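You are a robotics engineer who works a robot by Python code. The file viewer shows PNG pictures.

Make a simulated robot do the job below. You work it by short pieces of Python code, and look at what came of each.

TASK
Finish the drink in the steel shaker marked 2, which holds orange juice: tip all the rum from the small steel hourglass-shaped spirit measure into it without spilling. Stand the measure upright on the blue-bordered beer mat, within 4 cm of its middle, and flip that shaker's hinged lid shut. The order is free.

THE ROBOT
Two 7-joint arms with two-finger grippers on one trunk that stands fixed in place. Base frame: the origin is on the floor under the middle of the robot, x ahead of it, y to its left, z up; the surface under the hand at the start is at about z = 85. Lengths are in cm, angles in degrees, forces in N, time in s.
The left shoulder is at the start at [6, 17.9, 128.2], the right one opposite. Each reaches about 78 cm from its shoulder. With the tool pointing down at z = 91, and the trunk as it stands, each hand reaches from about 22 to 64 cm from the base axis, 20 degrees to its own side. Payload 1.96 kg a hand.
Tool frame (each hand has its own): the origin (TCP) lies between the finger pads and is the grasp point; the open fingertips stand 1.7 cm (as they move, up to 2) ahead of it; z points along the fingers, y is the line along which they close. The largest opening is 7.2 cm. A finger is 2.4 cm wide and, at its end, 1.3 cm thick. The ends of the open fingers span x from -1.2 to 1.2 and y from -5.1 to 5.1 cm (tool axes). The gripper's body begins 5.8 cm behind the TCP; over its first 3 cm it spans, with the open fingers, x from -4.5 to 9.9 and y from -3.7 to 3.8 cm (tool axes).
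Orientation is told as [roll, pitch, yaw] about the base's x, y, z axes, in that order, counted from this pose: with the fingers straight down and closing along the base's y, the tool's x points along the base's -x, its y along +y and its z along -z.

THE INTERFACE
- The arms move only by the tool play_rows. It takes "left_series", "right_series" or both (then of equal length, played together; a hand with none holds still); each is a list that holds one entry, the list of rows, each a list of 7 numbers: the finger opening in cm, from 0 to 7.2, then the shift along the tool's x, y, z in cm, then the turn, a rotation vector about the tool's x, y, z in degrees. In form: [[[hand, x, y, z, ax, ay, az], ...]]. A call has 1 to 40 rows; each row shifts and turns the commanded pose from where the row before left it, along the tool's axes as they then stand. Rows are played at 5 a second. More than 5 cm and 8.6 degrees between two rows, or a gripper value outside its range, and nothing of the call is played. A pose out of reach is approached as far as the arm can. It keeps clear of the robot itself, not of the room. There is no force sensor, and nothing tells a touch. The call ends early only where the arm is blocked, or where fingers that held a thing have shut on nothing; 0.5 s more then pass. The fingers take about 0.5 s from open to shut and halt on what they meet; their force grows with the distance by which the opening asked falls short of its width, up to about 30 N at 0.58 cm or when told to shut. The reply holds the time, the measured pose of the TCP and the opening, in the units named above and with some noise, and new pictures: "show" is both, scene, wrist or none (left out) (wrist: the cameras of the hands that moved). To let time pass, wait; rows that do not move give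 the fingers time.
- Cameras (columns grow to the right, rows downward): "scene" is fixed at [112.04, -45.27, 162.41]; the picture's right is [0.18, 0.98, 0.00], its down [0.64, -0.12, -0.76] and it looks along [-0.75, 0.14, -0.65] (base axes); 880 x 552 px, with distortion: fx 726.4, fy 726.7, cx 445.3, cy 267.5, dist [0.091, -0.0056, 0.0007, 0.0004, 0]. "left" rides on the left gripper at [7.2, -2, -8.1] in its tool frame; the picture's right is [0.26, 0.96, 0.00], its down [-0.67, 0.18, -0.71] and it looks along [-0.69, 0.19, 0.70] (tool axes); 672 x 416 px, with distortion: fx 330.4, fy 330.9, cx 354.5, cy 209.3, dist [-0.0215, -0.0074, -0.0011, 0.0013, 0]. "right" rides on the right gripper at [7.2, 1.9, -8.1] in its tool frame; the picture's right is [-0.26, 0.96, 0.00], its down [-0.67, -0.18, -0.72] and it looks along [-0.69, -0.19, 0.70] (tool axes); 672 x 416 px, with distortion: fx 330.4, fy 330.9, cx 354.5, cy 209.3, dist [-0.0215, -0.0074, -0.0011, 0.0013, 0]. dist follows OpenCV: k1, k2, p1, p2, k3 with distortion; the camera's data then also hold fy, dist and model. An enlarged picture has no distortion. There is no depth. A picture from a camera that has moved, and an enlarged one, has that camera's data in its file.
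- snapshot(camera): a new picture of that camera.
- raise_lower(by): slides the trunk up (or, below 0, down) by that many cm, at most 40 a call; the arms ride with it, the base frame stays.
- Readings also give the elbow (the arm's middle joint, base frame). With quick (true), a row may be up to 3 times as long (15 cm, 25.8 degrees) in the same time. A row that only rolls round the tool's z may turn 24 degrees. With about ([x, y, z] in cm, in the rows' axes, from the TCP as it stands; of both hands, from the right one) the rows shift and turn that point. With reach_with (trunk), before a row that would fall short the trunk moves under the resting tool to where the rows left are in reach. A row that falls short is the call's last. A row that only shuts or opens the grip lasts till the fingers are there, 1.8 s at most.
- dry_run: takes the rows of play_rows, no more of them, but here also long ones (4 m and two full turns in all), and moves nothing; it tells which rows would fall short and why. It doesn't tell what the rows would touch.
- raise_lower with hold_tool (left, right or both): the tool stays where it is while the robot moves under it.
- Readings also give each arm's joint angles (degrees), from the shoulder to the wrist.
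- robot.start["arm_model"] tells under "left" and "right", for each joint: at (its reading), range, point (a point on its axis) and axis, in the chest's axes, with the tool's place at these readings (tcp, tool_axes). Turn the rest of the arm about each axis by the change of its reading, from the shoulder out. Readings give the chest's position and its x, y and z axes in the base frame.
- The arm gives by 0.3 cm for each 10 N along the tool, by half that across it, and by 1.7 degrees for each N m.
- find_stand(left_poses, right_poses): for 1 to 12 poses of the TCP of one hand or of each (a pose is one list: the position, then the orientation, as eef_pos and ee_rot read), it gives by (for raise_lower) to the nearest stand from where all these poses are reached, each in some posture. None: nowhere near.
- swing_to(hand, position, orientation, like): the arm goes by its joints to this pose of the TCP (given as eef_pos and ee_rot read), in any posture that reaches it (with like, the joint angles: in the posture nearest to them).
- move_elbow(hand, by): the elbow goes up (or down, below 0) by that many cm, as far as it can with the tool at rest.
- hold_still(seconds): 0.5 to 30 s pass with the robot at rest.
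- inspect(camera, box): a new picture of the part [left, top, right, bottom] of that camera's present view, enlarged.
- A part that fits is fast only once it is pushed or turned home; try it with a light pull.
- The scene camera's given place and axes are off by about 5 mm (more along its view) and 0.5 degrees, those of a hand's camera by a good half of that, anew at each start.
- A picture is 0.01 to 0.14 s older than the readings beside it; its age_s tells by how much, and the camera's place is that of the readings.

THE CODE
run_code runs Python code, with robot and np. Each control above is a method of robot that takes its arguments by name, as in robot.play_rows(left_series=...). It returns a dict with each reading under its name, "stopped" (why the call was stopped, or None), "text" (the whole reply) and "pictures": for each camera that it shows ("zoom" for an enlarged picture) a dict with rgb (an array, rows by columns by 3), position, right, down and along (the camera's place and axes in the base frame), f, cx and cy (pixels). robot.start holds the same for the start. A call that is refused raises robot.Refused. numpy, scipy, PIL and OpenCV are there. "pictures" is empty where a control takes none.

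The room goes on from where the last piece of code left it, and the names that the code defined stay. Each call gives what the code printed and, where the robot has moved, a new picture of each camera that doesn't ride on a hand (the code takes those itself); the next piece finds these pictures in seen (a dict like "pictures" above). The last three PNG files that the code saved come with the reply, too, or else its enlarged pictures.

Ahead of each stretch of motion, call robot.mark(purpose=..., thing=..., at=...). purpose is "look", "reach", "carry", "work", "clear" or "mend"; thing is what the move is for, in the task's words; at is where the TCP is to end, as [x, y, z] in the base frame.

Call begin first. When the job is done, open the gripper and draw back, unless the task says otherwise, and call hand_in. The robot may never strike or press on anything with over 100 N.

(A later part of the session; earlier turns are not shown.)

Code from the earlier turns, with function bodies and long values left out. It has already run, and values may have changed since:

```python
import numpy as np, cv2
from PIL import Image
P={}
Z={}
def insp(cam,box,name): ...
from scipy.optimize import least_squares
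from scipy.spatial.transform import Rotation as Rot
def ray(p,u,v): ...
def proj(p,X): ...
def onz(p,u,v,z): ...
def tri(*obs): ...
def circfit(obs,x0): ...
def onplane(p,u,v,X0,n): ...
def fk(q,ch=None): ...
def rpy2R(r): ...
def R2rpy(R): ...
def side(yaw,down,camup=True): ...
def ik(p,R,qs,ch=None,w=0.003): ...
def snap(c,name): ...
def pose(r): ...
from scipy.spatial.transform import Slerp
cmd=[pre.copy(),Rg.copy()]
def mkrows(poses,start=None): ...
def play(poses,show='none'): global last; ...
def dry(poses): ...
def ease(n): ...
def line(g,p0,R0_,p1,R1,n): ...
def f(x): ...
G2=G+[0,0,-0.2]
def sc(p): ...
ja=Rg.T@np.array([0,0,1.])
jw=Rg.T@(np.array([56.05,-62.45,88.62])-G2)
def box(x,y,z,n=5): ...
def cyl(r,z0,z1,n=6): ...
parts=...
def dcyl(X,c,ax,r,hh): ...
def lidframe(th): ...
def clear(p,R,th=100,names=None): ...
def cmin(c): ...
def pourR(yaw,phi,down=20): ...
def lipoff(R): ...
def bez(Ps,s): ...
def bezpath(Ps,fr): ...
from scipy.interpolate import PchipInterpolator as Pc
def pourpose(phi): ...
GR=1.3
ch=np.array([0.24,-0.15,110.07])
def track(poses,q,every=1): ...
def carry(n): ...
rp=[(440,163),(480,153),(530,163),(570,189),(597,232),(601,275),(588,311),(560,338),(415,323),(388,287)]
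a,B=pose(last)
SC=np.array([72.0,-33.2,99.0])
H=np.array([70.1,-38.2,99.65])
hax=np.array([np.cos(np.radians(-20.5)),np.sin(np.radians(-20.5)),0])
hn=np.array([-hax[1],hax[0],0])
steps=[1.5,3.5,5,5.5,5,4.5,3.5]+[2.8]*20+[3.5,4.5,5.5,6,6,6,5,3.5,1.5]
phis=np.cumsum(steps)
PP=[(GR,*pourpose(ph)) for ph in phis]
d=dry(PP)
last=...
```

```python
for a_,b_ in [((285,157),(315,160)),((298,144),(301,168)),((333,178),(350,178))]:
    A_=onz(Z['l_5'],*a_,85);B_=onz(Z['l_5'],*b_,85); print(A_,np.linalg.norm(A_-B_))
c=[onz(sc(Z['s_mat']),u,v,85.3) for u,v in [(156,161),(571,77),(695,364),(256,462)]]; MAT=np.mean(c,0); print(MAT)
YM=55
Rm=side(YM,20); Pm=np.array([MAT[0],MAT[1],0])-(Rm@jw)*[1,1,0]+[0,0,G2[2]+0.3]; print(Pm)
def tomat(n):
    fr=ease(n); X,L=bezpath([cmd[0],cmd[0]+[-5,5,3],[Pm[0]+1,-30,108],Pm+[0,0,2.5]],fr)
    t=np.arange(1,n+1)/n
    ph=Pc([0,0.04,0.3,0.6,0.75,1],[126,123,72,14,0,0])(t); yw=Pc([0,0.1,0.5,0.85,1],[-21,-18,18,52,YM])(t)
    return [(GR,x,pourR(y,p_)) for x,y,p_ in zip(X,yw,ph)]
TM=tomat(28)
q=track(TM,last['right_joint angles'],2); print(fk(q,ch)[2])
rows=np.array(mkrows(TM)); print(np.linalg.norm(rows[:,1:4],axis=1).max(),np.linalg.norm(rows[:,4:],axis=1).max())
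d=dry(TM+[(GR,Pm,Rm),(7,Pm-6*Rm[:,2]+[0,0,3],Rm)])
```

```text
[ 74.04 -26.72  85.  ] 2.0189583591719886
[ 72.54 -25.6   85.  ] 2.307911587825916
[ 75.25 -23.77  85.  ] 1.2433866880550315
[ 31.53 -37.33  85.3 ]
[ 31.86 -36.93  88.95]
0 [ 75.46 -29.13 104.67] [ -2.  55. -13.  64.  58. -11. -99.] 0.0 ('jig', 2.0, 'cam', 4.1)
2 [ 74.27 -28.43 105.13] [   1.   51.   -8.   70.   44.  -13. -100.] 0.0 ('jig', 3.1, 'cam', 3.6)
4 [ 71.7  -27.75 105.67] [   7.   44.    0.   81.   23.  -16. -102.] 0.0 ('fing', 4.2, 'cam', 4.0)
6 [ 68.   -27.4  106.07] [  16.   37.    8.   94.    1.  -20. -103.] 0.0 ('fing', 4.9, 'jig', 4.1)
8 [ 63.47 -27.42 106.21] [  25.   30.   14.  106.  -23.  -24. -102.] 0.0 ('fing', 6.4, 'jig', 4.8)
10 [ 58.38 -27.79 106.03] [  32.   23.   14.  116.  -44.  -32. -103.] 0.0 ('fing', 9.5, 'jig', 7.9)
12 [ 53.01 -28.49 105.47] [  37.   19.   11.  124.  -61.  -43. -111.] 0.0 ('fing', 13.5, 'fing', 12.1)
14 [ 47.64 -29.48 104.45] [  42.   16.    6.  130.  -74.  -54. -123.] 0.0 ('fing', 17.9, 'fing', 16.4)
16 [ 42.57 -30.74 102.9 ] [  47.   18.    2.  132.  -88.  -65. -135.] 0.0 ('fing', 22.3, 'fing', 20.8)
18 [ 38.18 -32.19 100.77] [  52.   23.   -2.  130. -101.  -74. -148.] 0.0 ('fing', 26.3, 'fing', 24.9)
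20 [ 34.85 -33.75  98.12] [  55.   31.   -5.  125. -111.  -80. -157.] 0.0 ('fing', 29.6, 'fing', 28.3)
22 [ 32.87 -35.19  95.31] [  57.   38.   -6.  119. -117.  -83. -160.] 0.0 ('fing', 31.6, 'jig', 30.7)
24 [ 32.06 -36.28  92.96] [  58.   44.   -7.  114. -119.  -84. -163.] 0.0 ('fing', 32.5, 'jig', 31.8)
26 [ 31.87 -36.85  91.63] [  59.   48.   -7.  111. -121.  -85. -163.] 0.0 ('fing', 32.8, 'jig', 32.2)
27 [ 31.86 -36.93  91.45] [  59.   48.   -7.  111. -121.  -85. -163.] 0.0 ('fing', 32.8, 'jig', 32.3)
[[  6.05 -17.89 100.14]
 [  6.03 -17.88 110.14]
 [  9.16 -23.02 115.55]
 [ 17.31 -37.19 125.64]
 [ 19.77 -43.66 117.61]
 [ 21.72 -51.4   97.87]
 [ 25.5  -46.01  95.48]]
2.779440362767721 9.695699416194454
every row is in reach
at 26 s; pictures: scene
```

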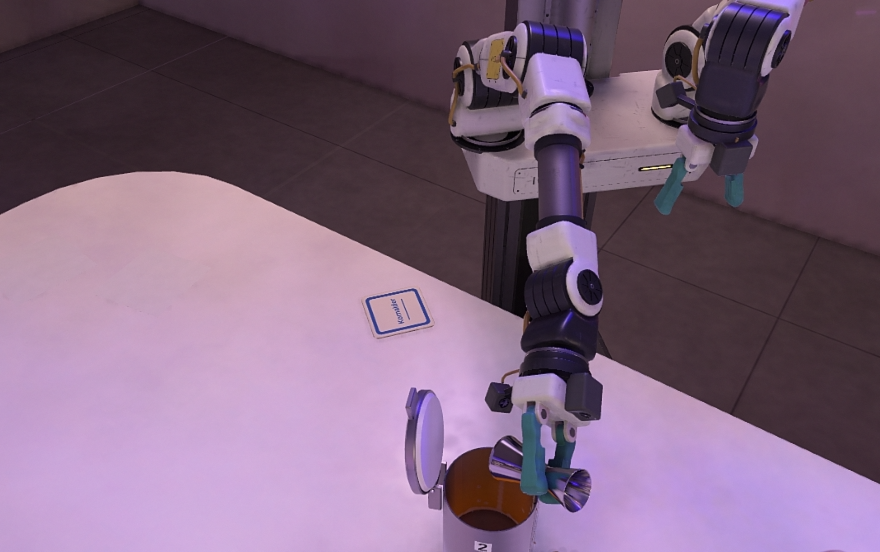

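```python
def tomat(n):
    fr=ease(n)**1.35; X,L=bezpath([cmd[0],cmd[0]+[-4,5,4],[Pm[0]+1,-30,107],Pm+[0,0,2.0]],fr)
    t=np.arange(1,n+1)/n
    ph=Pc([0,0.04,0.3,0.6,0.75,1],[126,123,72,14,0,0])(t); yw=Pc([0,0.15,0.55,0.88,1],[-21,-18,18,52,YM])(t)
    return [(GR,x,pourR(y,p_)) for x,y,p_ in zip(X,yw,ph)]
TM=tomat(33)
rows=np.array(mkrows(TM)); mr=np.linalg.norm(rows[:,4:],axis=1).max()
c1=min(cmin(clear(p,R))[1] for g,p,R in TM);c2=min(cmin(clear(p,R))[3] for g,p,R in TM); print(mr,c1,c2)
d=dry(TM)
if mr<8.6 and c1>1.5 and c2>2 and 'every row is in reach' in d['text']:
    robot.mark(purpose='carry',thing='spirit measure to the blue-bordered beer mat',at=[float(v) for v in Pm])
    r=play(TM)
    p=snap('right','r6')
    insp('scene',[320,220,470,350],'s_6')
    print(proj(p,np.array(c)),proj(p,MAT))
```

```text
8.31787121827227 1.9 2.4
every row is in reach
t 34.1 stopped None pos [ 31.91 -36.94  90.93] err [ 0.05 -0.01 -0.02] rot err [ 0.04  0.06 -0.21] open 1.51 q [59.5, 48.5, -6.0, 110.7, -121.2, -84.4, -163.7] chest [0.16, -0.28, 110.04]
s_6 (548, 880, 3) {'position': array([112.04, -45.27, 162.41]), 'right': array([0.18, 0.98, 0.  ]), 'down': array([ 0.64, -0.12, -0.76]), 'along': array([-0.75,  0.14, -0.65]), 'f': 3069.3, 'cx': 651.9, 'cy': 200.4, 'age_s': 0.07}
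[[397.12 412.88]
 [263.19 268.56]
 [376.85 142.55]
 [532.13 238.78]] [[385.78 255.43]]
at 34 s; pictures: scene, r6.png, s_6.png
```

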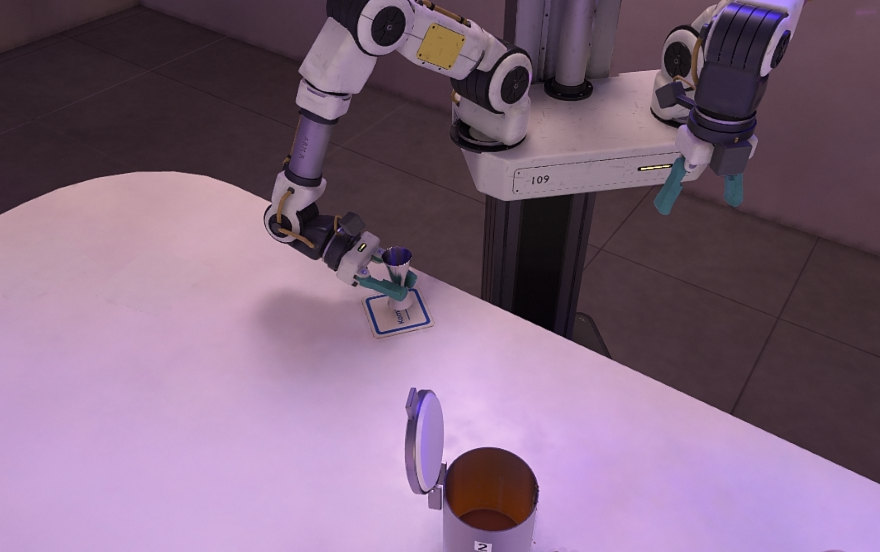

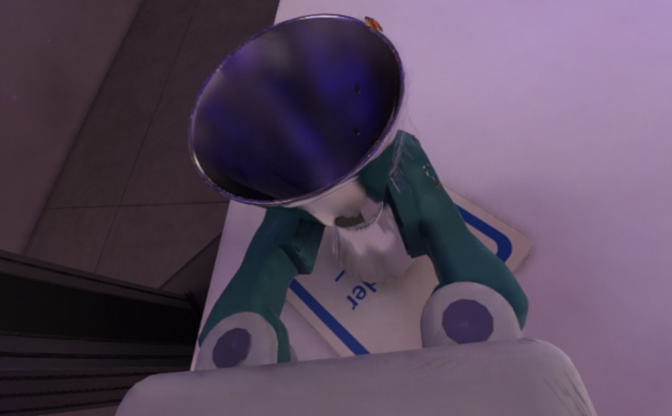

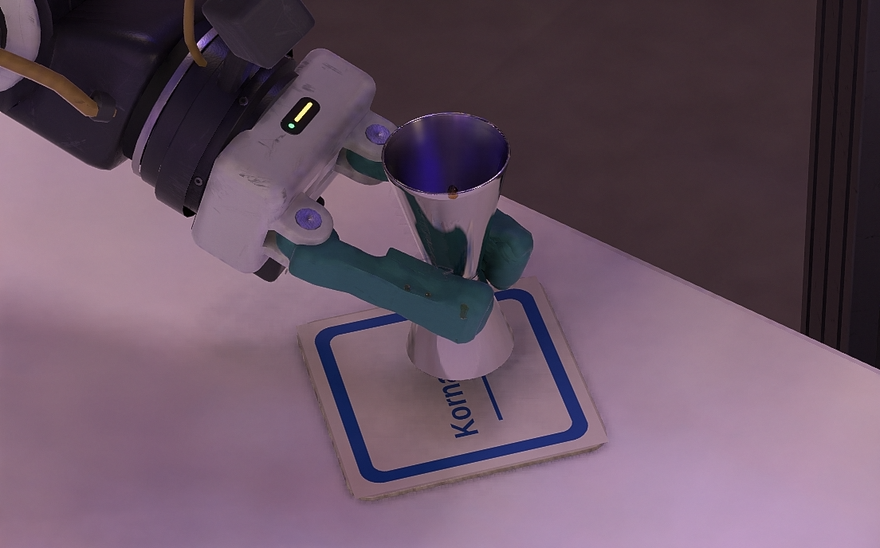

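```python
robot.mark(purpose='carry',thing='spirit measure onto the blue-bordered beer mat',at=[float(v) for v in Pm])
r=play(line(GR,cmd[0],cmd[1],Pm,Rm,5))
insp('scene',[350,245,450,345],'s_7a')
robot.mark(purpose='clear',thing='spirit measure',at=[float(v) for v in Pm])
r=play([(1.9,Pm,Rm),(3.0,Pm,Rm),(6.5,Pm,Rm)])
p=snap('right','r7')
insp('scene',[350,245,450,345],'s_7')
```

```text
t 35.6 stopped None pos [ 31.84 -37.01  89.02] err [-0.02 -0.08  0.07] rot err [ 0.04  0.06 -0.21] open 1.51 q [59.7, 52.3, -5.8, 108.8, -120.8, -83.4, -165.4] chest [0.15, -0.28, 110.04]
s_7a (548, 880, 3) {'position': array([112.04, -45.27, 162.41]), 'right': array([0.18, 0.98, 0.  ]), 'down': array([ 0.64, -0.12, -0.76]), 'along': array([-0.75,  0.14, -0.65]), 'f': 3989.6, 'cx': 688.4, 'cy': 123.2, 'age_s': 0.099}
t 37.4 stopped None pos [ 31.87 -37.    88.98] err [ 0.01 -0.07  0.03] rot err [ 0.28  0.22 -0.06] open 6.52 q [59.7, 52.5, -5.8, 108.7, -120.8, -83.5, -165.1] chest [0.15, -0.28, 110.04]
s_7 (548, 880, 3) {'position': array([112.04, -45.27, 162.41]), 'right': array([0.18, 0.98, 0.  ]), 'down': array([ 0.64, -0.12, -0.76]), 'along': array([-0.75,  0.14, -0.65]), 'f': 3989.6, 'cx': 688.4, 'cy': 123.2, 'age_s': 0.094}
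at 37 s; pictures: scene, s_7a.png, r7.png, s_7.png
```

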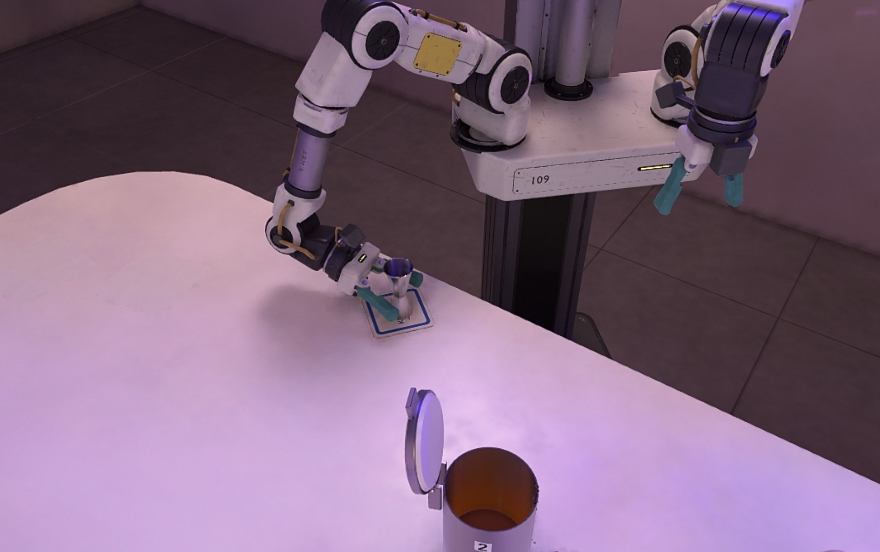

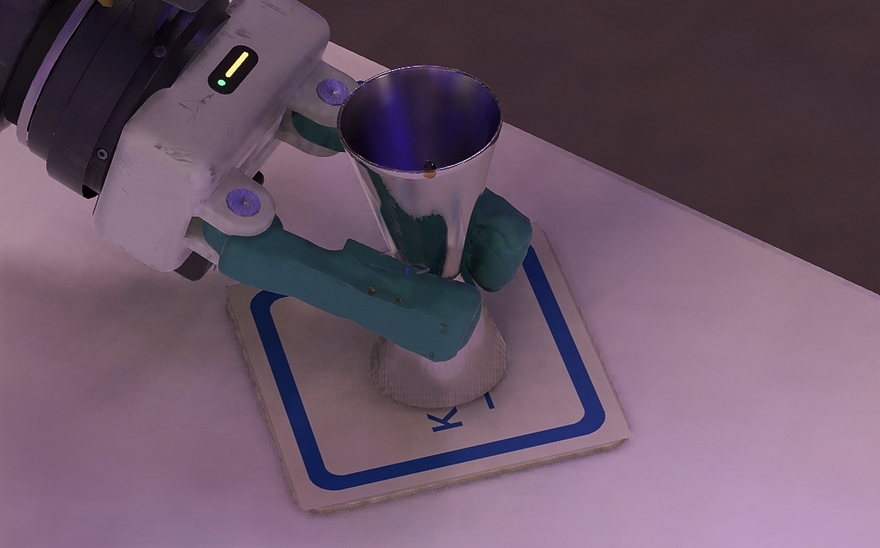

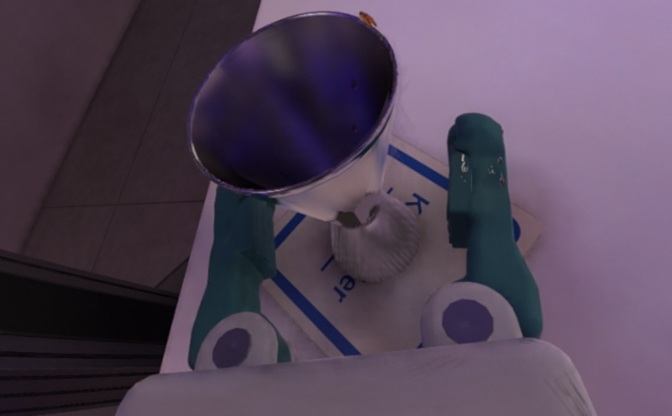

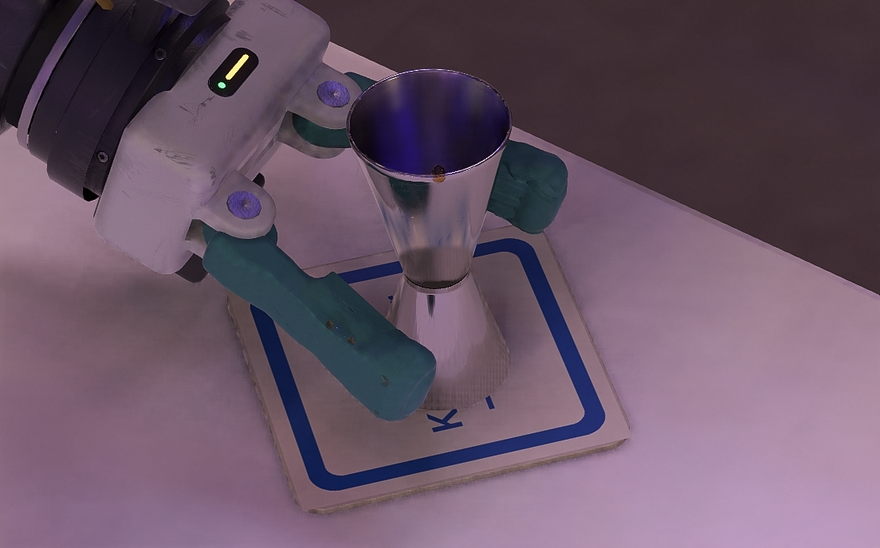

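```python
JM=np.array([31.6,-37.2,85.3])
def fingpts(g):
    out=[]
    for z in np.linspace(-6,1.9,12):
        s=(z+6)/6; yi=1.9+(g/2-1.9)*s; yi=max(yi,0); w=1.2 if z<1.2 else 0.8
        for sg in (1,-1):
            for x in (-w,0,w):
                for y in (yi,yi+0.7,yi+(1.8 if z<0.5 else 1.3)): out.append([x,sg*y,z])
    return np.array(out)
HAND=['fing','body','blk','fl','wr','cam']
def handpts(g,p,R): return p+np.vstack([fingpts(g)]+[parts[k] for k in HAND[1:]])@R.T
Rl=side(10,35)
def lidpose(th,gap=0.0,rad=7.5):
    u,n=lidframe(th); T=fingpts(0); T=T[T[:,2]>0.3]@Rl.T
    tip=Rl@np.array([0,0,1.2])
    c=H+rad*u+(0.5+gap)*n
    return c-tip+n*(tip@n-(T@n).min())
L0=lidpose(101,1.8); print(L0)
def tolid(n):
    fr=ease(n); X,L=bezpath([Pm,Pm+[-6.5,-9,12],[45,-50,107],L0],fr)
    sl=Slerp([0,1],Rot.from_matrix([Rm,Rl])); w=Pc([0,0.12,0.55,1],[0,0.01,0.5,1])(fr); g=np.interp(fr,[0,0.35,0.8,1],[6.5,6.5,0,0])
    return [(gg,x,sl(min(ww,1)).as_matrix()) for gg,x,ww in zip(g,X,w)]
TL=tolid(22)
q=np.array(last['right_joint angles'])
for g,p,R in TL:
    parts['fing']=fingpts(g); q,e=ik(p,R,q,ch)
    print(round(g,1),p,q.round(0),round(e,2),'jig',round(dcyl(handpts(g,p,R),JM+[0,0,4.45],np.array([0,0,1.]),2.2,4.45).min(),1),cmin(clear(p,R,101,HAND)))
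for th in [100,80,60,40,20,0]:
    p=lidpose(th); q,e=ik(p,Rl,q,ch); print(th,p,q.round(0),round(e,2),cmin(clear(p,Rl,th,HAND[1:])),cmin(clear(p,Rl,th,['fing'])))
rows=np.array(mkrows(TL)); print(np.linalg.norm(rows[:,1:4],axis=1).max(),np.linalg.norm(rows[:,4:],axis=1).max())
d=dry(TL+[(0,lidpose(th),Rl) for th in [100,80,60,40,20,0]])
```

```text
[ 67.21 -43.51 106.91]
6.5 [ 31.74 -37.09  89.17] [  60.   52.   -6.  108. -121.  -84. -165.] 0.0 jig 0.8 ('fing', 30.7, 'fing', 31.6)
6.5 [ 31.44 -37.57  89.81] [  60.   52.   -6.  108. -122.  -85. -164.] 0.0 jig 0.9 ('fing', 31.0, 'fing', 31.6)
6.5 [ 31.03 -38.34  90.84] [  61.   50.   -7.  108. -123.  -86. -163.] 0.0 jig 1.0 ('fing', 31.6, 'fing', 31.6)
6.5 [ 30.69 -39.39  92.26] [  61.   48.   -8.  107. -123.  -88. -162.] 0.0 jig 0.9 ('fing', 32.1, 'fing', 31.5)
6.5 [ 30.63 -40.68  94.02] [  62.   47.   -8.  105. -124.  -90. -159.] 0.0 jig 0.6 ('fing', 32.5, 'fing', 31.1)
6.5 [ 31.13 -42.11  96.03] [  62.   45.   -9.  103. -124.  -92. -155.] 0.0 jig 0.9 ('fing', 32.4, 'fing', 30.3)
6.5 [ 32.39 -43.51  98.09] [  61.   43.   -9.  101. -122.  -93. -151.] 0.0 jig 2.6 ('fing', 31.7, 'fing', 29.0)
6.5 [ 34.4  -44.71  99.98] [  60.   41.   -9.   99. -119.  -92. -145.] 0.0 jig 4.5 ('fing', 30.4, 'fing', 27.3)
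6.3 [ 36.99 -45.62 101.61] [  58.   39.   -8.   97. -116.  -89. -139.] 0.0 jig 6.6 ('fing', 28.9, 'fing', 25.3)
5.3 [ 39.94 -46.23 102.95] [  56.   38.   -8.   95. -113.  -85. -133.] 0.0 jig 9.4 ('fing', 27.1, 'fing', 23.2)
4.3 [ 43.09 -46.58 104.02] [  53.   37.   -7.   93. -110.  -79. -127.] 0.0 jig 12.3 ('fing', 25.1, 'fing', 20.8)
3.4 [ 46.34 -46.69 104.87] [  50.   37.   -6.   90. -108.  -74. -122.] 0.0 jig 15.1 ('fing', 22.9, 'fing', 18.3)
2.4 [ 49.57 -46.61 105.53] [  47.   38.   -6.   87. -107.  -69. -117.] 0.0 jig 16.8 ('fing', 20.4, 'fing', 15.5)
1.5 [ 52.71 -46.37 106.02] [  44.   39.   -6.   84. -106.  -64. -112.] 0.0 jig 18.6 ('fing', 17.8, 'fing', 12.5)
0.6 [ 55.69 -46.01 106.37] [  41.   40.   -6.   80. -106.  -59. -107.] 0.0 jig 19.9 ('fing', 15.5, 'fing', 9.8)
0.0 [ 58.45 -45.57 106.61] [  37.   42.   -6.   76. -107.  -55. -102.] 0.0 jig 21.1 ('fing', 13.4, 'fing', 7.3)
0.0 [ 60.92 -45.09 106.77] [  34.   44.   -7.   72. -108.  -51.  -97.] 0.0 jig 22.4 ('fing', 11.6, 'fing', 5.4)
0.0 [ 63.05 -44.61 106.86] [  31.   46.   -8.   67. -109.  -48.  -92.] 0.0 jig 23.4 ('fing', 10.2, 'fing', 4.1)
0.0 [ 64.8  -44.18 106.9 ] [  29.   48.   -9.   64. -110.  -46.  -87.] 0.0 jig 24.2 ('fing', 9.1, 'fing', 3.1)
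0.0 [ 66.1  -43.83 106.91] [  27.   50.  -10.   60. -112.  -45.  -83.] 0.0 jig 24.9 ('fing', 8.4, 'fing', 2.3)
0.0 [ 66.93 -43.59 106.91] [  26.   51.  -11.   58. -112.  -44.  -81.] 0.0 jig 25.3 ('fing', 8.0, 'fing', 1.8)
0.0 [ 67.21 -43.51 106.91] [  26.   52.  -11.   57. -113.  -44.  -80.] 0.0 jig 25.5 ('fing', 7.9, 'fing', 1.6)
100 [ 67.88 -41.73 107.32] [  24.   51.  -11.   59. -113.  -42.  -78.] 0.0 ('blk', 12.4, 'body', 4.1) ('fing', 7.3, 'fing', -0.2)
80 [ 68.87 -39.06 108.08] [  20.   49.  -12.   60. -114.  -40.  -76.] 0.0 ('blk', 11.3, 'body', 4.7) ('fing', 7.3, 'fing', -0.2)
60 [ 69.82 -36.52 107.86] [  17.   49.  -12.   61. -114.  -37.  -74.] 0.0 ('blk', 10.1, 'body', 4.9) ('fing', 7.1, 'fing', -0.2)
40 [ 70.68 -34.23 106.74] [  15.   49.  -11.   62. -114.  -34.  -74.] 0.0 ('blk', 8.5, 'blk', 4.7) ('fing', 6.0, 'fing', -0.2)
20 [ 71.37 -32.38 104.69] [  14.   51.   -9.   63. -112.  -31.  -76.] 0.0 ('blk', 6.2, 'blk', 3.9) ('fing', 3.9, 'fing', -0.2)
0 [ 71.76 -31.35 101.9 ] [  14.   53.   -7.   64. -109.  -27.  -81.] 0.0 ('blk', 3.6, 'blk', 2.7) ('fing', 1.2, 'fing', -0.2)
3.3552040277831874 4.644445250527869
every row is in reach
at 37 s; pictures: scene
```

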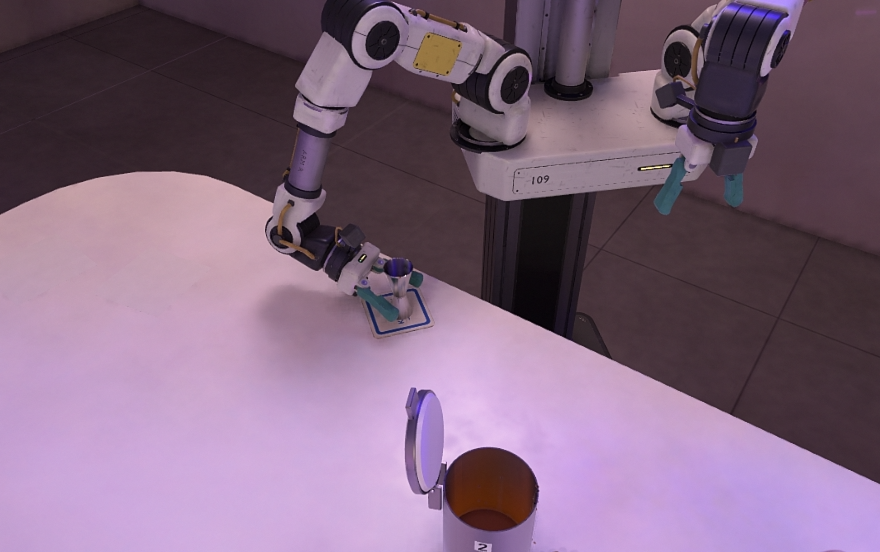

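```python
def tolid(n):
    fr=ease(n); X,L=bezpath([Pm,Pm+[-10,-13,11],[45,-50,107],L0],fr)
    sl=Slerp([0,1],Rot.from_matrix([Rm,Rl])); w=Pc([0,0.12,0.55,1],[0,0.01,0.5,1])(fr); g=np.interp(fr,[0,0.35,0.8,1],[7.2,7.2,0,0])
    return [(gg,x,sl(min(ww,1)).as_matrix()) for gg,x,ww in zip(g,X,w)]
TL=tolid(22)
cj=[round(float(dcyl(handpts(g,p,R),JM+[0,0,4.45],np.array([0,0,1.]),2.2,4.45).min()),1) for g,p,R in TL]; print(cj)
d=dry(TL+[(0,lidpose(th),Rl) for th in [100,80,60,40,20,0]])
if min(cj)>=1.0 and 'every row is in reach' in d['text']:
    robot.mark(purpose='reach',thing="shaker 2's hinged lid",at=[float(v) for v in L0])
    r=play(TL)
    p=snap('right','r8')
    insp('scene',[320,340,570,552],'s_8')
```

```text
[1.1, 1.3, 1.6, 1.8, 2.1, 2.6, 3.5, 4.7, 6.4, 9.0, 11.8, 14.8, 16.7, 18.4, 19.7, 20.9, 22.2, 23.3, 24.2, 24.9, 25.3, 25.5]
every row is in reach
t 42.3 stopped None pos [ 67.32 -43.5  107.  ] err [0.11 0.01 0.09] rot err [ 0.13 -0.08  0.26] open 0.02 q [25.7, 51.1, -11.5, 58.0, -111.9, -44.1, -80.5] chest [0.23, -0.09, 110.18]
s_8 (548, 880, 3) {'position': array([112.04, -45.27, 162.41]), 'right': array([0.18, 0.98, 0.  ]), 'down': array([ 0.64, -0.12, -0.76]), 'along': array([-0.75,  0.14, -0.65]), 'f': 1913.6, 'cx': 440.8, 'cy': -190.4, 'age_s': 0.114}
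at 42 s; pictures: scene, r8.png, s_8.png
```

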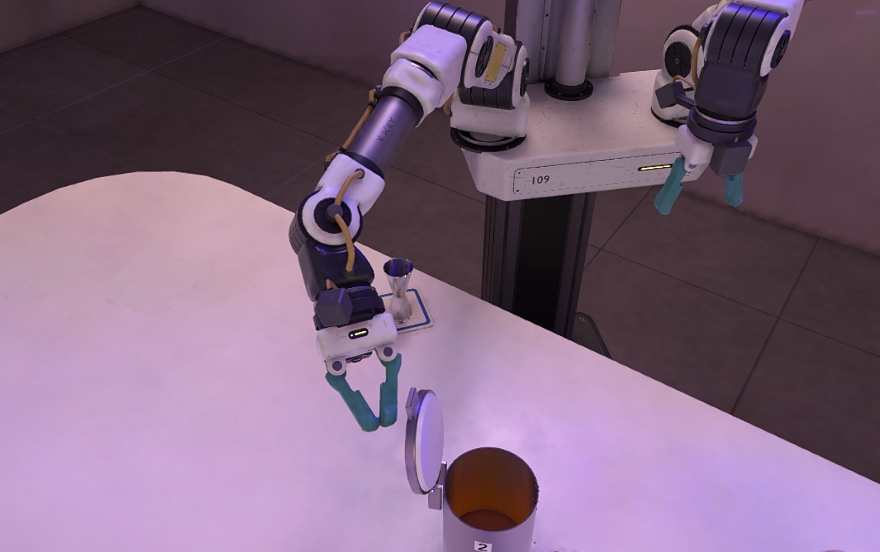

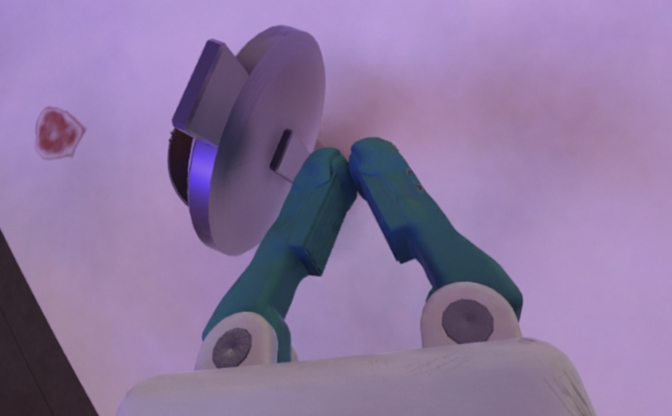

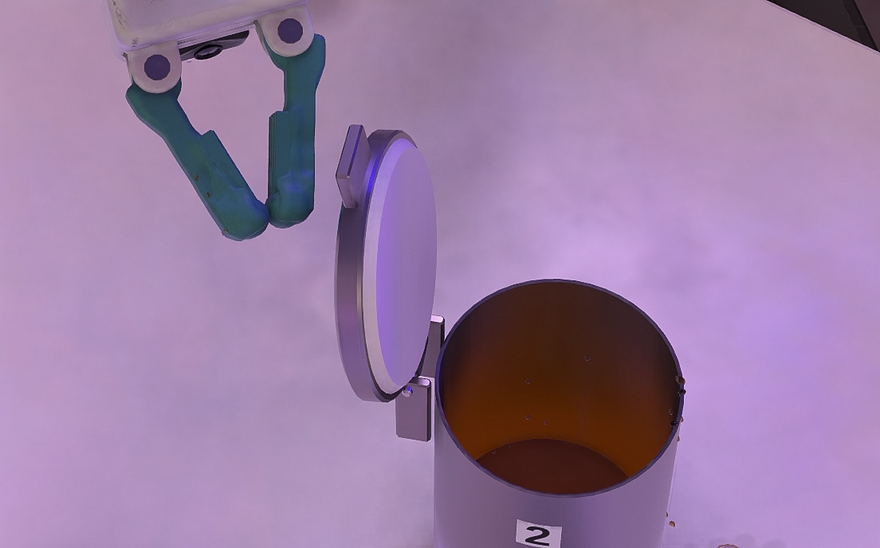

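```python
ths=[101,95,87,78,69,60,52,47,45]
PL=[(0,lidpose(101,1.3),Rl)]+[(0,lidpose(t,0.5 if t>100 else 0.3),Rl) for t in ths]
robot.mark(purpose='work',thing="flip shaker 2's hinged lid shut",at=[float(v) for v in PL[-1][1]])
r=play(PL)
p=snap('right','r9')
insp('scene',[370,360,600,552],'s_9')
```

```text
t 44.8 stopped None pos [ 70.66 -34.95 107.24] err [ 0.26  0.03 -0.08] rot err [ 0.13 -0.08  0.26] open 0.02 q [15.2, 48.4, -12.2, 62.3, -112.6, -35.7, -75.2] chest [0.26, -0.06, 110.18]
s_9 (548, 880, 3) {'position': array([112.04, -45.27, 162.41]), 'right': array([0.18, 0.98, 0.  ]), 'down': array([ 0.64, -0.12, -0.76]), 'along': array([-0.75,  0.14, -0.65]), 'f': 2114.1, 'cx': 325.4, 'cy': -267.4, 'age_s': 0.078}
at 46 s; pictures: scene, r9.png, s_9.png
```

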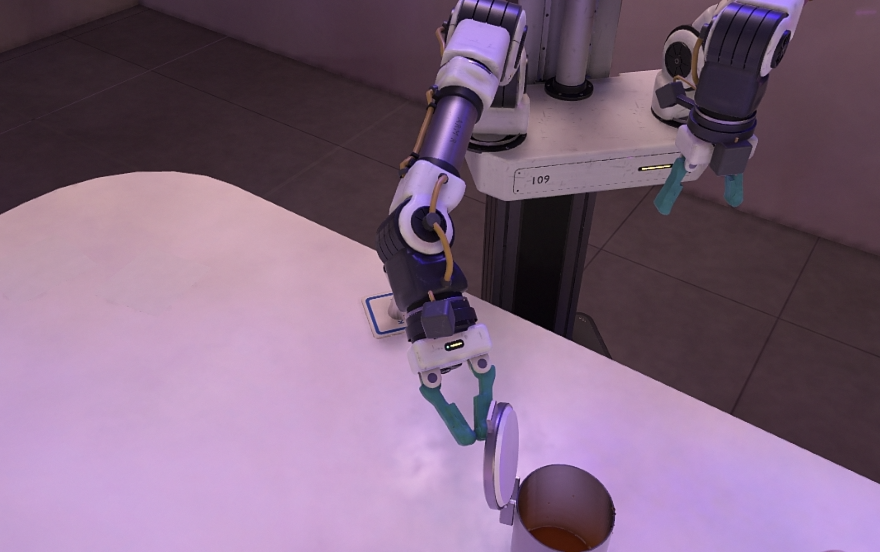

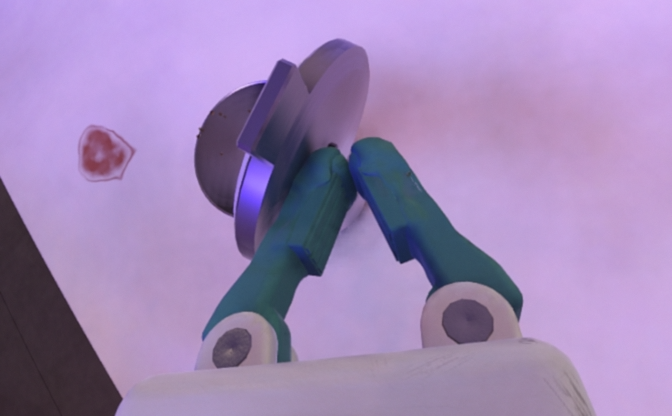

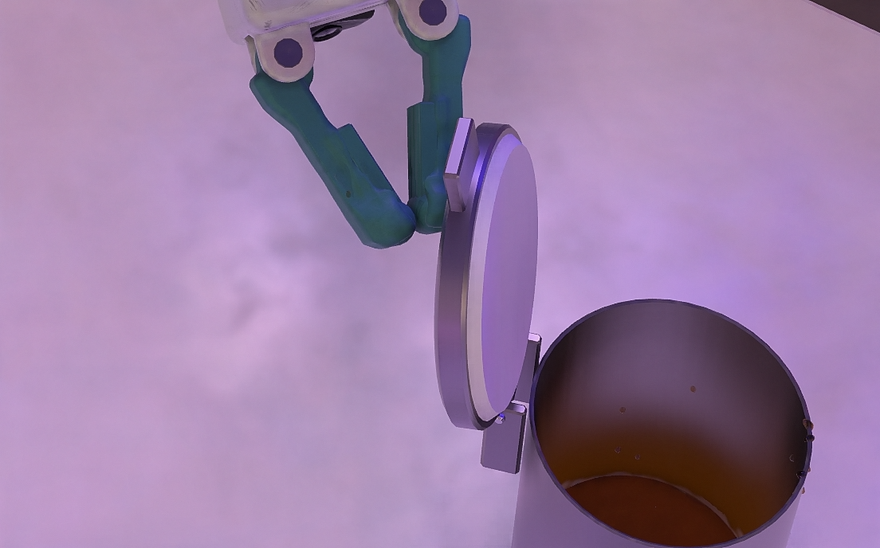

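```python
insp('left',[0,90,220,320],'l_9')
insp('scene',[460,385,640,552],'s_9b')
insp('scene',[485,465,545,535],'s_9c')
```

```text
l_9 (416, 672, 3) {'position': array([ 39.02,  -4.04, 120.05]), 'right': array([-0.26,  0.96,  0.  ]), 'down': array([0.68, 0.18, 0.71]), 'along': array([ 0.69,  0.19, -0.7 ]), 'f': 570.1, 'cx': 660.7, 'cy': 214.7, 'age_s': 0.022}
s_9b (548, 880, 3) {'position': array([112.04, -45.27, 162.41]), 'right': array([0.18, 0.98, 0.  ]), 'down': array([ 0.64, -0.12, -0.76]), 'along': array([-0.75,  0.14, -0.65]), 'f': 2428.9, 'cx': 93.1, 'cy': -389.2, 'age_s': 0.087}
s_9c (548, 880, 3) {'position': array([112.04, -45.27, 162.41]), 'right': array([0.18, 0.98, 0.  ]), 'down': array([ 0.64, -0.12, -0.76]), 'along': array([-0.75,  0.14, -0.65]), 'f': 5835.3, 'cx': -114.1, 'cy': -1572.0, 'age_s': 0.087}
at 46 s; pictures: l_9.png, s_9b.png, s_9c.png
```

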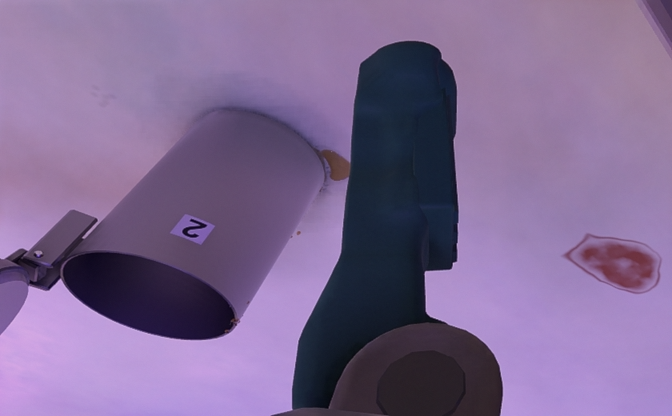

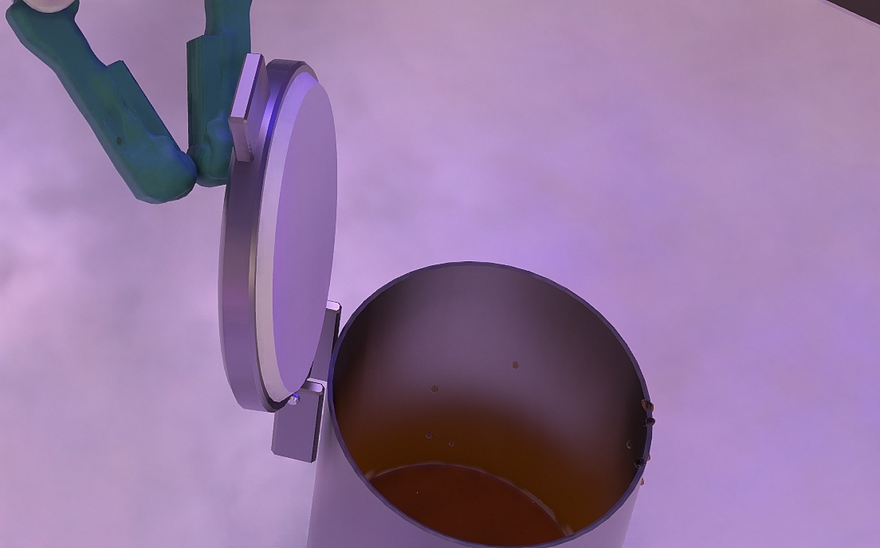

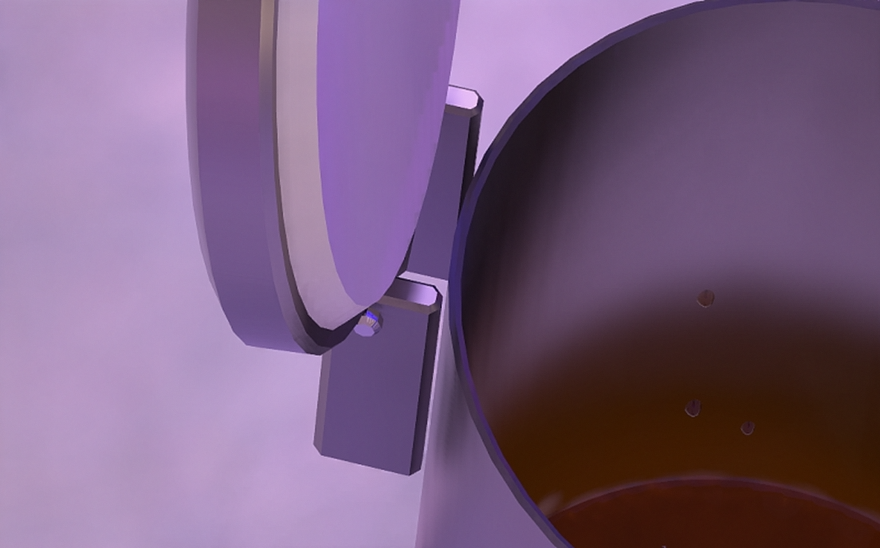

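```python
def shkfit(rim,base,x0,r=4.66):
    def f(x):
        ax=np.array([x[3],x[4],1.]);ax/=np.linalg.norm(ax); c=x[:3]; out=[]
        for p,pp in rim:
            for u,v in pp: out.append(np.linalg.norm(onplane(p,u,v,c,ax)-c)-r)
        b=c-14.0*ax
        for p,pp in base:
            for u,v in pp: out.append(np.linalg.norm(onplane(p,u,v,b,ax)-b)-r)
        return out
    s=least_squares(f,x0); x=s.x; ax=np.array([x[3],x[4],1.]);ax/=np.linalg.norm(ax)
    print('rim',x[:3],'tilt',np.degrees(x[3:5]),'base',x[:3]-14*ax,round(np.std(s.fun),3)); return x
shkfit([(sc(Z['s_9b']),[(329,385),(345,325),(400,275),(470,262),(560,286),(625,345),(652,425),(630,495),(575,540),(420,521),(360,465)]),(Z['l_9'],[(61,272),(72,255),(110,250),(170,265),(215,291),(236,320),(222,336),(190,339),(130,325),(80,298)])],
       [(Z['l_9'],[(205,113),(225,108),(260,113),(295,130),(318,152),(327,178)])],[74,-27,99,0,0])
shkfit([(sc(Z['s_shk']),[(341,355),(638,355),(487,226),(492,487),(385,447),(599,447),(385,262),(590,262)]),(Z['l_5'],[(0,222),(50,243),(90,273),(108,303),(100,320)])],
       [(Z['l_5'],[(92,60),(120,53),(160,62),(200,82),(235,112),(247,145)])],[72,-33,99,0,0])
for z in [99.5]:
    print(onz(sc(Z['s_9c']),368,323,z),onz(sc(Z['s_shk']),306,361,z))
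print('tab',tri((sc(Z['s_9b']),246,54),(Z['r9'],252,153)),tri((sc(Z['s_9b']),229,117),(Z['r9'],296,66)))
print('tab before',tri((sc(Z['s_8']),349,126),(Z['r8'],187,128)),tri((sc(Z['s_8']),336,176),(Z['r8'],224,42)))
```

```text
rim [ 75.3  -26.54  99.04] tilt [0.18 0.56] base [ 75.25 -26.68  85.04] 0.212
rim [ 72.11 -33.11  99.18] tilt [-0.64  1.32] base [ 72.27 -33.43  85.19] 0.168
[ 74.65 -32.03  99.5 ] [ 71.76 -38.68  99.5 ]
tab (array([ 70.78, -33.01, 110.64]), [0.01, 0.01]) (array([ 72.87, -34.03, 110.78]), [0.08, 0.08])
tab before (array([ 68.17, -39.95, 110.87]), [0.03, 0.03]) (array([ 70.34, -40.76, 110.93]), [0.03, 0.03])
at 46 s; pictures: none, as the robot has not moved
```

```python
def setshk(Hn,ang):
    global H,hax,hn,SC
    H=np.array(Hn,float); hax=np.array([np.cos(np.radians(ang)),np.sin(np.radians(ang)),0]); hn=np.array([-hax[1],hax[0],0]); SC=H+5.33*hn; SC[2]=99.0
H0=np.array([70.1,-38.2,99.65]); H1=np.array([73.02,-31.42,99.65])
def grasppose(th,d=20,uu=7.8,aa=-1.6,back=0):
    u,n=lidframe(th); dd=np.radians(d); z=hax*np.cos(dd)-u*np.sin(dd); x=hax*np.sin(dd)+u*np.cos(dd)
    return H+uu*u+aa*hax+0.12*n-back*z,np.stack([x,np.cross(z,x),z],1)
ch=np.array(last['chest position']); qn=np.array(last['right_joint angles'])
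for d_ in [10,20,30]:
    print('d',d_)
    setshk(H1,-25); parts['fing']=fingpts(4.5)
    p,R=grasppose(100,d_,back=6); q,e=ik(p,R,np.array([0,40,-12,75,-100,15,-80.]),ch); print(' pre',p,q.round(0),round(e,2),cmin(clear(p,R,100,HAND)))
    p,R=grasppose(100,d_); q,e=ik(p,R,q,ch); print(' grasp',p,q.round(0),round(e,2),cmin(clear(p,R,100,HAND[1:])))
    setshk(H0,-20.5); parts['fing']=fingpts(1.8)
    for th in [100,80,60,45,30]:
        p,R=grasppose(th,d_); q,e=ik(p,R,q,ch); print(' ',th,p,q.round(0),round(e,2),cmin(clear(p,R,th,HAND)))
insp('right',[180,20,420,280],'r_9')
setshk(H1,-25); u,n=lidframe(100)
im=Z['r_9']['rgb'].copy(); im2=Z['s_9b']['rgb'].copy()
for nn,rr in [(0.65,4.7),(-0.3,4.7),(-0.6,4.1)]:
    X=np.array([H+5.33*u+nn*n+rr*(np.cos(t)*u+np.sin(t)*hax) for t in np.linspace(0,6.28,60)])
    for uv in proj(Z['r_9'],X): cv2.circle(im,tuple(int(v) for v in uv),1,(255,255,0),-1)
    for uv in proj(sc(Z['s_9b']),X): cv2.circle(im2,tuple(int(v) for v in uv),1,(255,255,0),-1)
Image.fromarray(im).save('ov.png');Image.fromarray(im2).save('ov2.png')
```

```text
d 10
 pre [ 65.52 -29.75 108.34] [  14.   34.   10.  101. -151.   39.  -16.] 0.01 ('fing', 9.0, 'fing', 2.0)
 grasp [ 70.95 -32.08 107.31] [  14.   45.    8.   83. -150.   33.  -19.] 0.0 ('blk', 6.9, 'body', 3.0)
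  100 [ 68.09 -39.02 107.31] [  65.   76.   78.   87. -162.   38.  -76.] 0.31 ('blk', 6.9, 'fing', -0.4)
  80 [ 69.03 -36.48 107.35] [  58.   71.   71.   86. -161.   44.  -87.] 0.0 ('blk', 6.1, 'fing', -0.4)
  60 [ 69.93 -34.08 106.46] [  50.   67.   64.   85. -160.   49.  -99.] 0.0 ('fing', 5.1, 'fing', -0.4)
  45 [ 70.5  -32.55 105.25] [  44.   66.   57.   83. -160.   53. -108.] 0.0 ('fing', 3.5, 'fing', -0.4)
  30 [ 70.95 -31.37 103.65] [  30.   59.   37.   81. -155.   53. -107.] 0.01 ('fing', 1.6, 'fing', -0.4)
d 20
 pre [ 65.69 -30.02 109.33] [  18.   31.   13.   97. -138.   24.  -30.] 0.01 ('fing', 9.7, 'fing', 2.2)
 grasp [ 70.95 -32.08 107.31] [  16.   43.   10.   80. -134.   20.  -36.] 0.0 ('blk', 8.2, 'blk', 3.4)
  100 [ 68.09 -39.02 107.31] [  40.   44.   30.   84. -160.   16.  -28.] 0.0 ('fing', 7.0, 'fing', -0.4)
  80 [ 69.03 -36.48 107.35] [  22.   42.   12.   83. -140.   20.  -53.] 0.01 ('fing', 6.5, 'fing', -0.4)
  60 [ 69.93 -34.08 106.46] [  11.   44.    4.   81. -126.   28.  -78.] 0.0 ('fing', 5.0, 'fing', -0.4)
  45 [ 70.5  -32.55 105.25] [   6.   48.    1.   78. -122.   35.  -92.] 0.0 ('fing', 3.5, 'fing', -0.4)
  30 [ 70.95 -31.37 103.65] [   1.   53.   -2.   75. -122.   42. -103.] 0.0 ('fing', 1.7, 'fing', -0.4)
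d 30
 pre [ 66.02 -30.35 110.27] [  4.  30.  -7.  91. -87.   7. -74.] 0.0 ('fing', 10.4, 'fing', 2.4)
 grasp [ 70.95 -32.08 107.31] [ 13.  43.   4.  75. -77.  10. -89.] 0.01 ('blk', 9.4, 'body', 3.6)
  100 [ 68.09 -39.02 107.31] [ 16.  41.  -7.  78. -94.  -7. -74.] 0.01 ('fing', 6.9, 'fing', -0.4)
  80 [ 69.03 -36.48 107.35] [  15.   41.    3.   77.  -82.   12. -105.] 0.01 ('fing', 6.4, 'fing', -0.4)
  60 [ 69.93 -34.08 106.46] [   6.   45.   -1.   74.  -90.   26. -110.] 0.0 ('fing', 5.1, 'fing', -0.4)
  45 [ 70.5  -32.55 105.25] [   1.   50.   -4.   71.  -94.   35. -115.] 0.0 ('fing', 3.5, 'fing', -0.4)
  30 [ 70.95 -31.37 103.65] [  -4.   56.   -7.   67.  -97.   43. -121.] 0.0 ('fing', 1.7, 'fing', -0.4)
r_9 (416, 672, 3) {'position': array([ 68.35, -37.22, 117.66]), 'right': array([ 0.02, -0.98, -0.22]), 'down': array([-0.99,  0.01, -0.14]), 'along': array([ 0.14,  0.22, -0.97]), 'f': 521.9, 'cx': 424.3, 'cy': 303.1, 'age_s': 0.018}
at 46 s; pictures: r_9.png, ov.png, ov2.png
```

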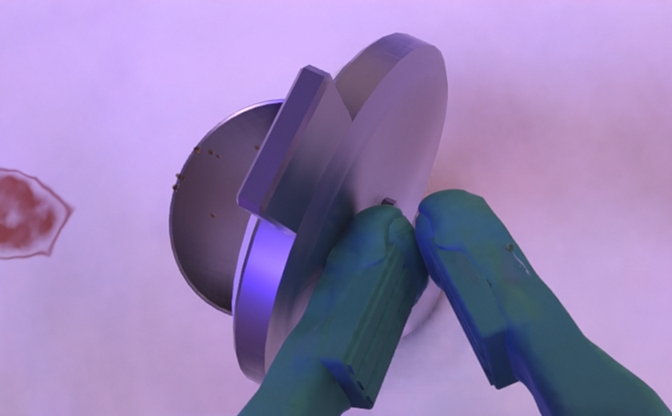

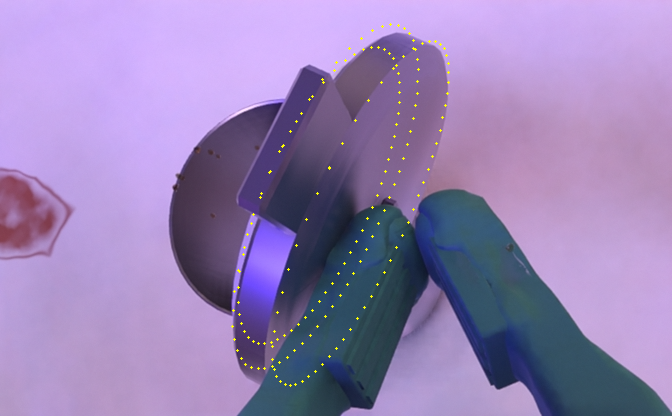

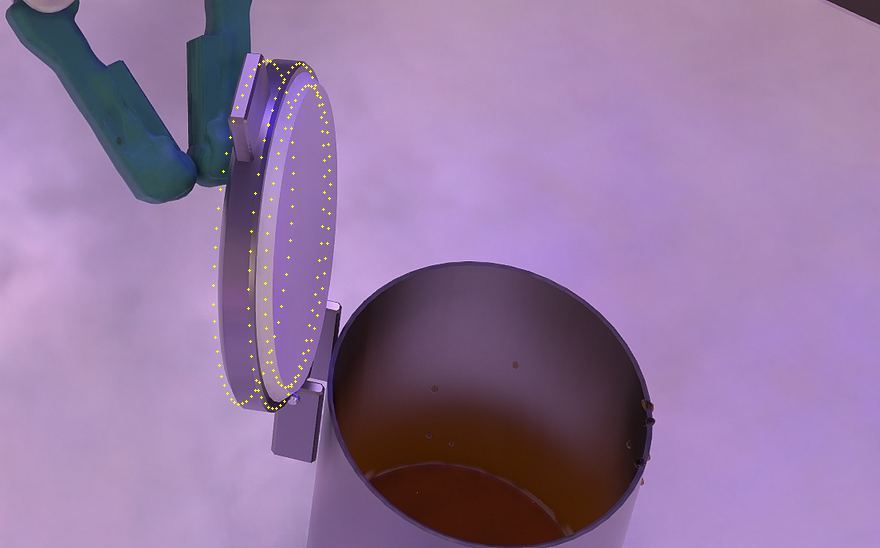

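```python
D=28
def grasppose(th,d=D,uu=7.6,aa=-1.2,back=0):
    u,n=lidframe(th); dd=np.radians(d); z=hax*np.cos(dd)-u*np.sin(dd); x=hax*np.sin(dd)+u*np.cos(dd)
    return H+uu*u+aa*hax-0.05*n-back*z,np.stack([x,np.cross(z,x),z],1)
setshk(H1,-25)
pp_,Rq=grasppose(100,back=6.8); pg,_=grasppose(100)
n_=11; fr=ease(n_); X,L=bezpath([cmd[0],cmd[0]-1.2*hn-2*Rq[:,2],pp_-3.6*hn-0.5*Rq[:,2],pp_],fr)
sl=Slerp([0,1],Rot.from_matrix([Rl,Rq])); w=np.interp(fr,[0,0.12,1],[0,0.02,1]); g=np.interp(fr,[0,0.55,1],[0,0,4.5])
LP=[(gg,x,sl(ww).as_matrix()) for gg,x,ww in zip(g,X,w)]
LP2=line(4.5,pp_,Rq,pg,Rq,6)
q=qn.copy()
for g_,p,R in LP+LP2:
    parts['fing']=fingpts(g_); q,e=ik(p,R,q,ch,w=0.02); print(round(g_,1),p,q.round(0),round(e,2),cmin(clear(p,R,100,HAND)))
def dragpose(s,th=100):
    setshk(H1+(H0-H1)*s,-25+2.5*s); return grasppose(th)
DR=[(0,*dragpose(s)) for s in ease(5)]; AR=[(0,*dragpose(1,th)) for th in [92,84,76,68,60,52,44]]
for g_,p,R in DR+AR:
    q,e=ik(p,R,q,ch,w=0.02); print(p,q.round(0),round(e,2))
rows=np.array(mkrows(LP+LP2)); print(np.linalg.norm(rows[:,4:],axis=1).max())
d=dry(LP+LP2+DR+AR)
setshk(H1,-25)
```

```text
0.0 [ 70.21 -35.01 107.41] [  15.   48.  -12.   63. -113.  -36.  -75.] 0.0 ('fing', 7.5, 'fing', 0.2)
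0.0 [ 69.68 -35.04 107.64] [  15.   47.  -12.   65. -112.  -35.  -76.] 0.01 ('fing', 7.8, 'fing', 0.4)
0.0 [ 68.9  -34.95 108.01] [  15.   44.  -11.   70. -110.  -32.  -77.] 0.02 ('fing', 8.4, 'fing', 0.5)
0.0 [ 67.97 -34.68 108.46] [  14.   40.  -10.   76. -107.  -26.  -78.] 0.04 ('fing', 9.0, 'fing', 0.8)
0.0 [ 67.   -34.19 108.97] [  13.   36.   -9.   82. -102.  -20.  -79.] 0.05 ('fing', 9.6, 'fing', 0.8)
0.2 [ 66.12 -33.49 109.48] [ 13.  32.  -7.  87. -96. -13. -81.] 0.08 ('fing', 10.2, 'fing', 1.3)
1.5 [ 65.48 -32.59 109.91] [ 11.  30.  -6.  91. -88.  -7. -85.] 0.2 ('fing', 10.5, 'fing', 1.8)
2.7 [ 65.24 -31.59 110.2 ] [  4.  29. -12.  92. -79.  -3. -88.] 0.41 ('fing', 10.6, 'fing', 2.3)
3.6 [ 65.38 -30.74 110.3 ] [ -8.  30. -25.  93. -69.  -3. -89.] 0.39 ('fing', 10.6, 'fing', 2.4)
4.3 [ 65.61 -30.21 110.3 ] [-17.  33. -34.  93. -62.  -4. -89.] 0.2 ('fing', 10.5, 'fing', 2.6)
4.5 [ 65.72 -30.03 110.29] [-21.  34. -38.  93. -59.  -4. -89.] 0.07 ('fing', 10.5, 'fing', 2.7)
4.5 [ 66.14 -30.18 110.05] [-20.  35. -38.  92. -59.  -4. -88.] 0.0 ('fing', 10.2, 'fing', 2.3)
4.5 [ 67.19 -30.56 109.47] [-17.  37. -36.  89. -59.  -4. -88.] 0.04 ('fing', 9.4, 'fing', 1.6)
4.5 [ 68.56 -31.05 108.72] [-13.  40. -32.  84. -61.  -3. -87.] 0.07 ('fing', 8.6, 'fing', 1.5)
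4.5 [ 69.92 -31.54 107.96] [ -9.  42. -27.  80. -62.  -2. -87.] 0.1 ('fing', 7.8, 'fing', 1.3)
4.5 [ 70.98 -31.91 107.38] [ -4.  44. -22.  76. -63.   0. -89.] 0.1 ('fing', 7.2, 'fing', 1.3)
4.5 [ 71.4  -32.06 107.14] [ -2.  45. -19.  75. -64.   1. -90.] 0.06 ('fing', 7.0, 'fing', 1.3)
[ 71.09 -32.78 107.14] [ -1.  45. -18.  75. -64.   1. -90.] 0.02
[ 70.38 -34.48 107.14] [  1.  44. -18.  76. -65.  -2. -91.] 0.01
[ 69.52 -36.5  107.14] [  4.  43. -18.  78. -66.  -5. -91.] 0.02
[ 68.81 -38.2  107.14] [  7.  42. -17.  78. -68.  -8. -91.] 0.03
[ 68.51 -38.91 107.14] [  8.  42. -17.  79. -69.  -9. -91.] 0.02
[ 68.91 -37.94 107.25] [  4.  43. -18.  78. -72.  -3. -93.] 0.01
[ 69.31 -36.96 107.2 ] [  1.  43. -19.  77. -74.   3. -96.] 0.02
[ 69.71 -36.   107.01] [ -1.  45. -20.  76. -76.   8. -99.] 0.02
[ 70.1  -35.07 106.68] [  -4.   47.  -20.   74.  -78.   14. -103.] 0.02
[ 70.46 -34.19 106.21] [  -6.   49.  -21.   72.  -79.   19. -107.] 0.02
[ 70.8  -33.38 105.61] [  -9.   52.  -22.   70.  -81.   24. -110.] 0.02
[ 71.1  -32.66 104.89] [ -11.   55.  -23.   68.  -82.   29. -114.] 0.02
5.690609249329765
every row is in reach
at 46 s; pictures: scene
```

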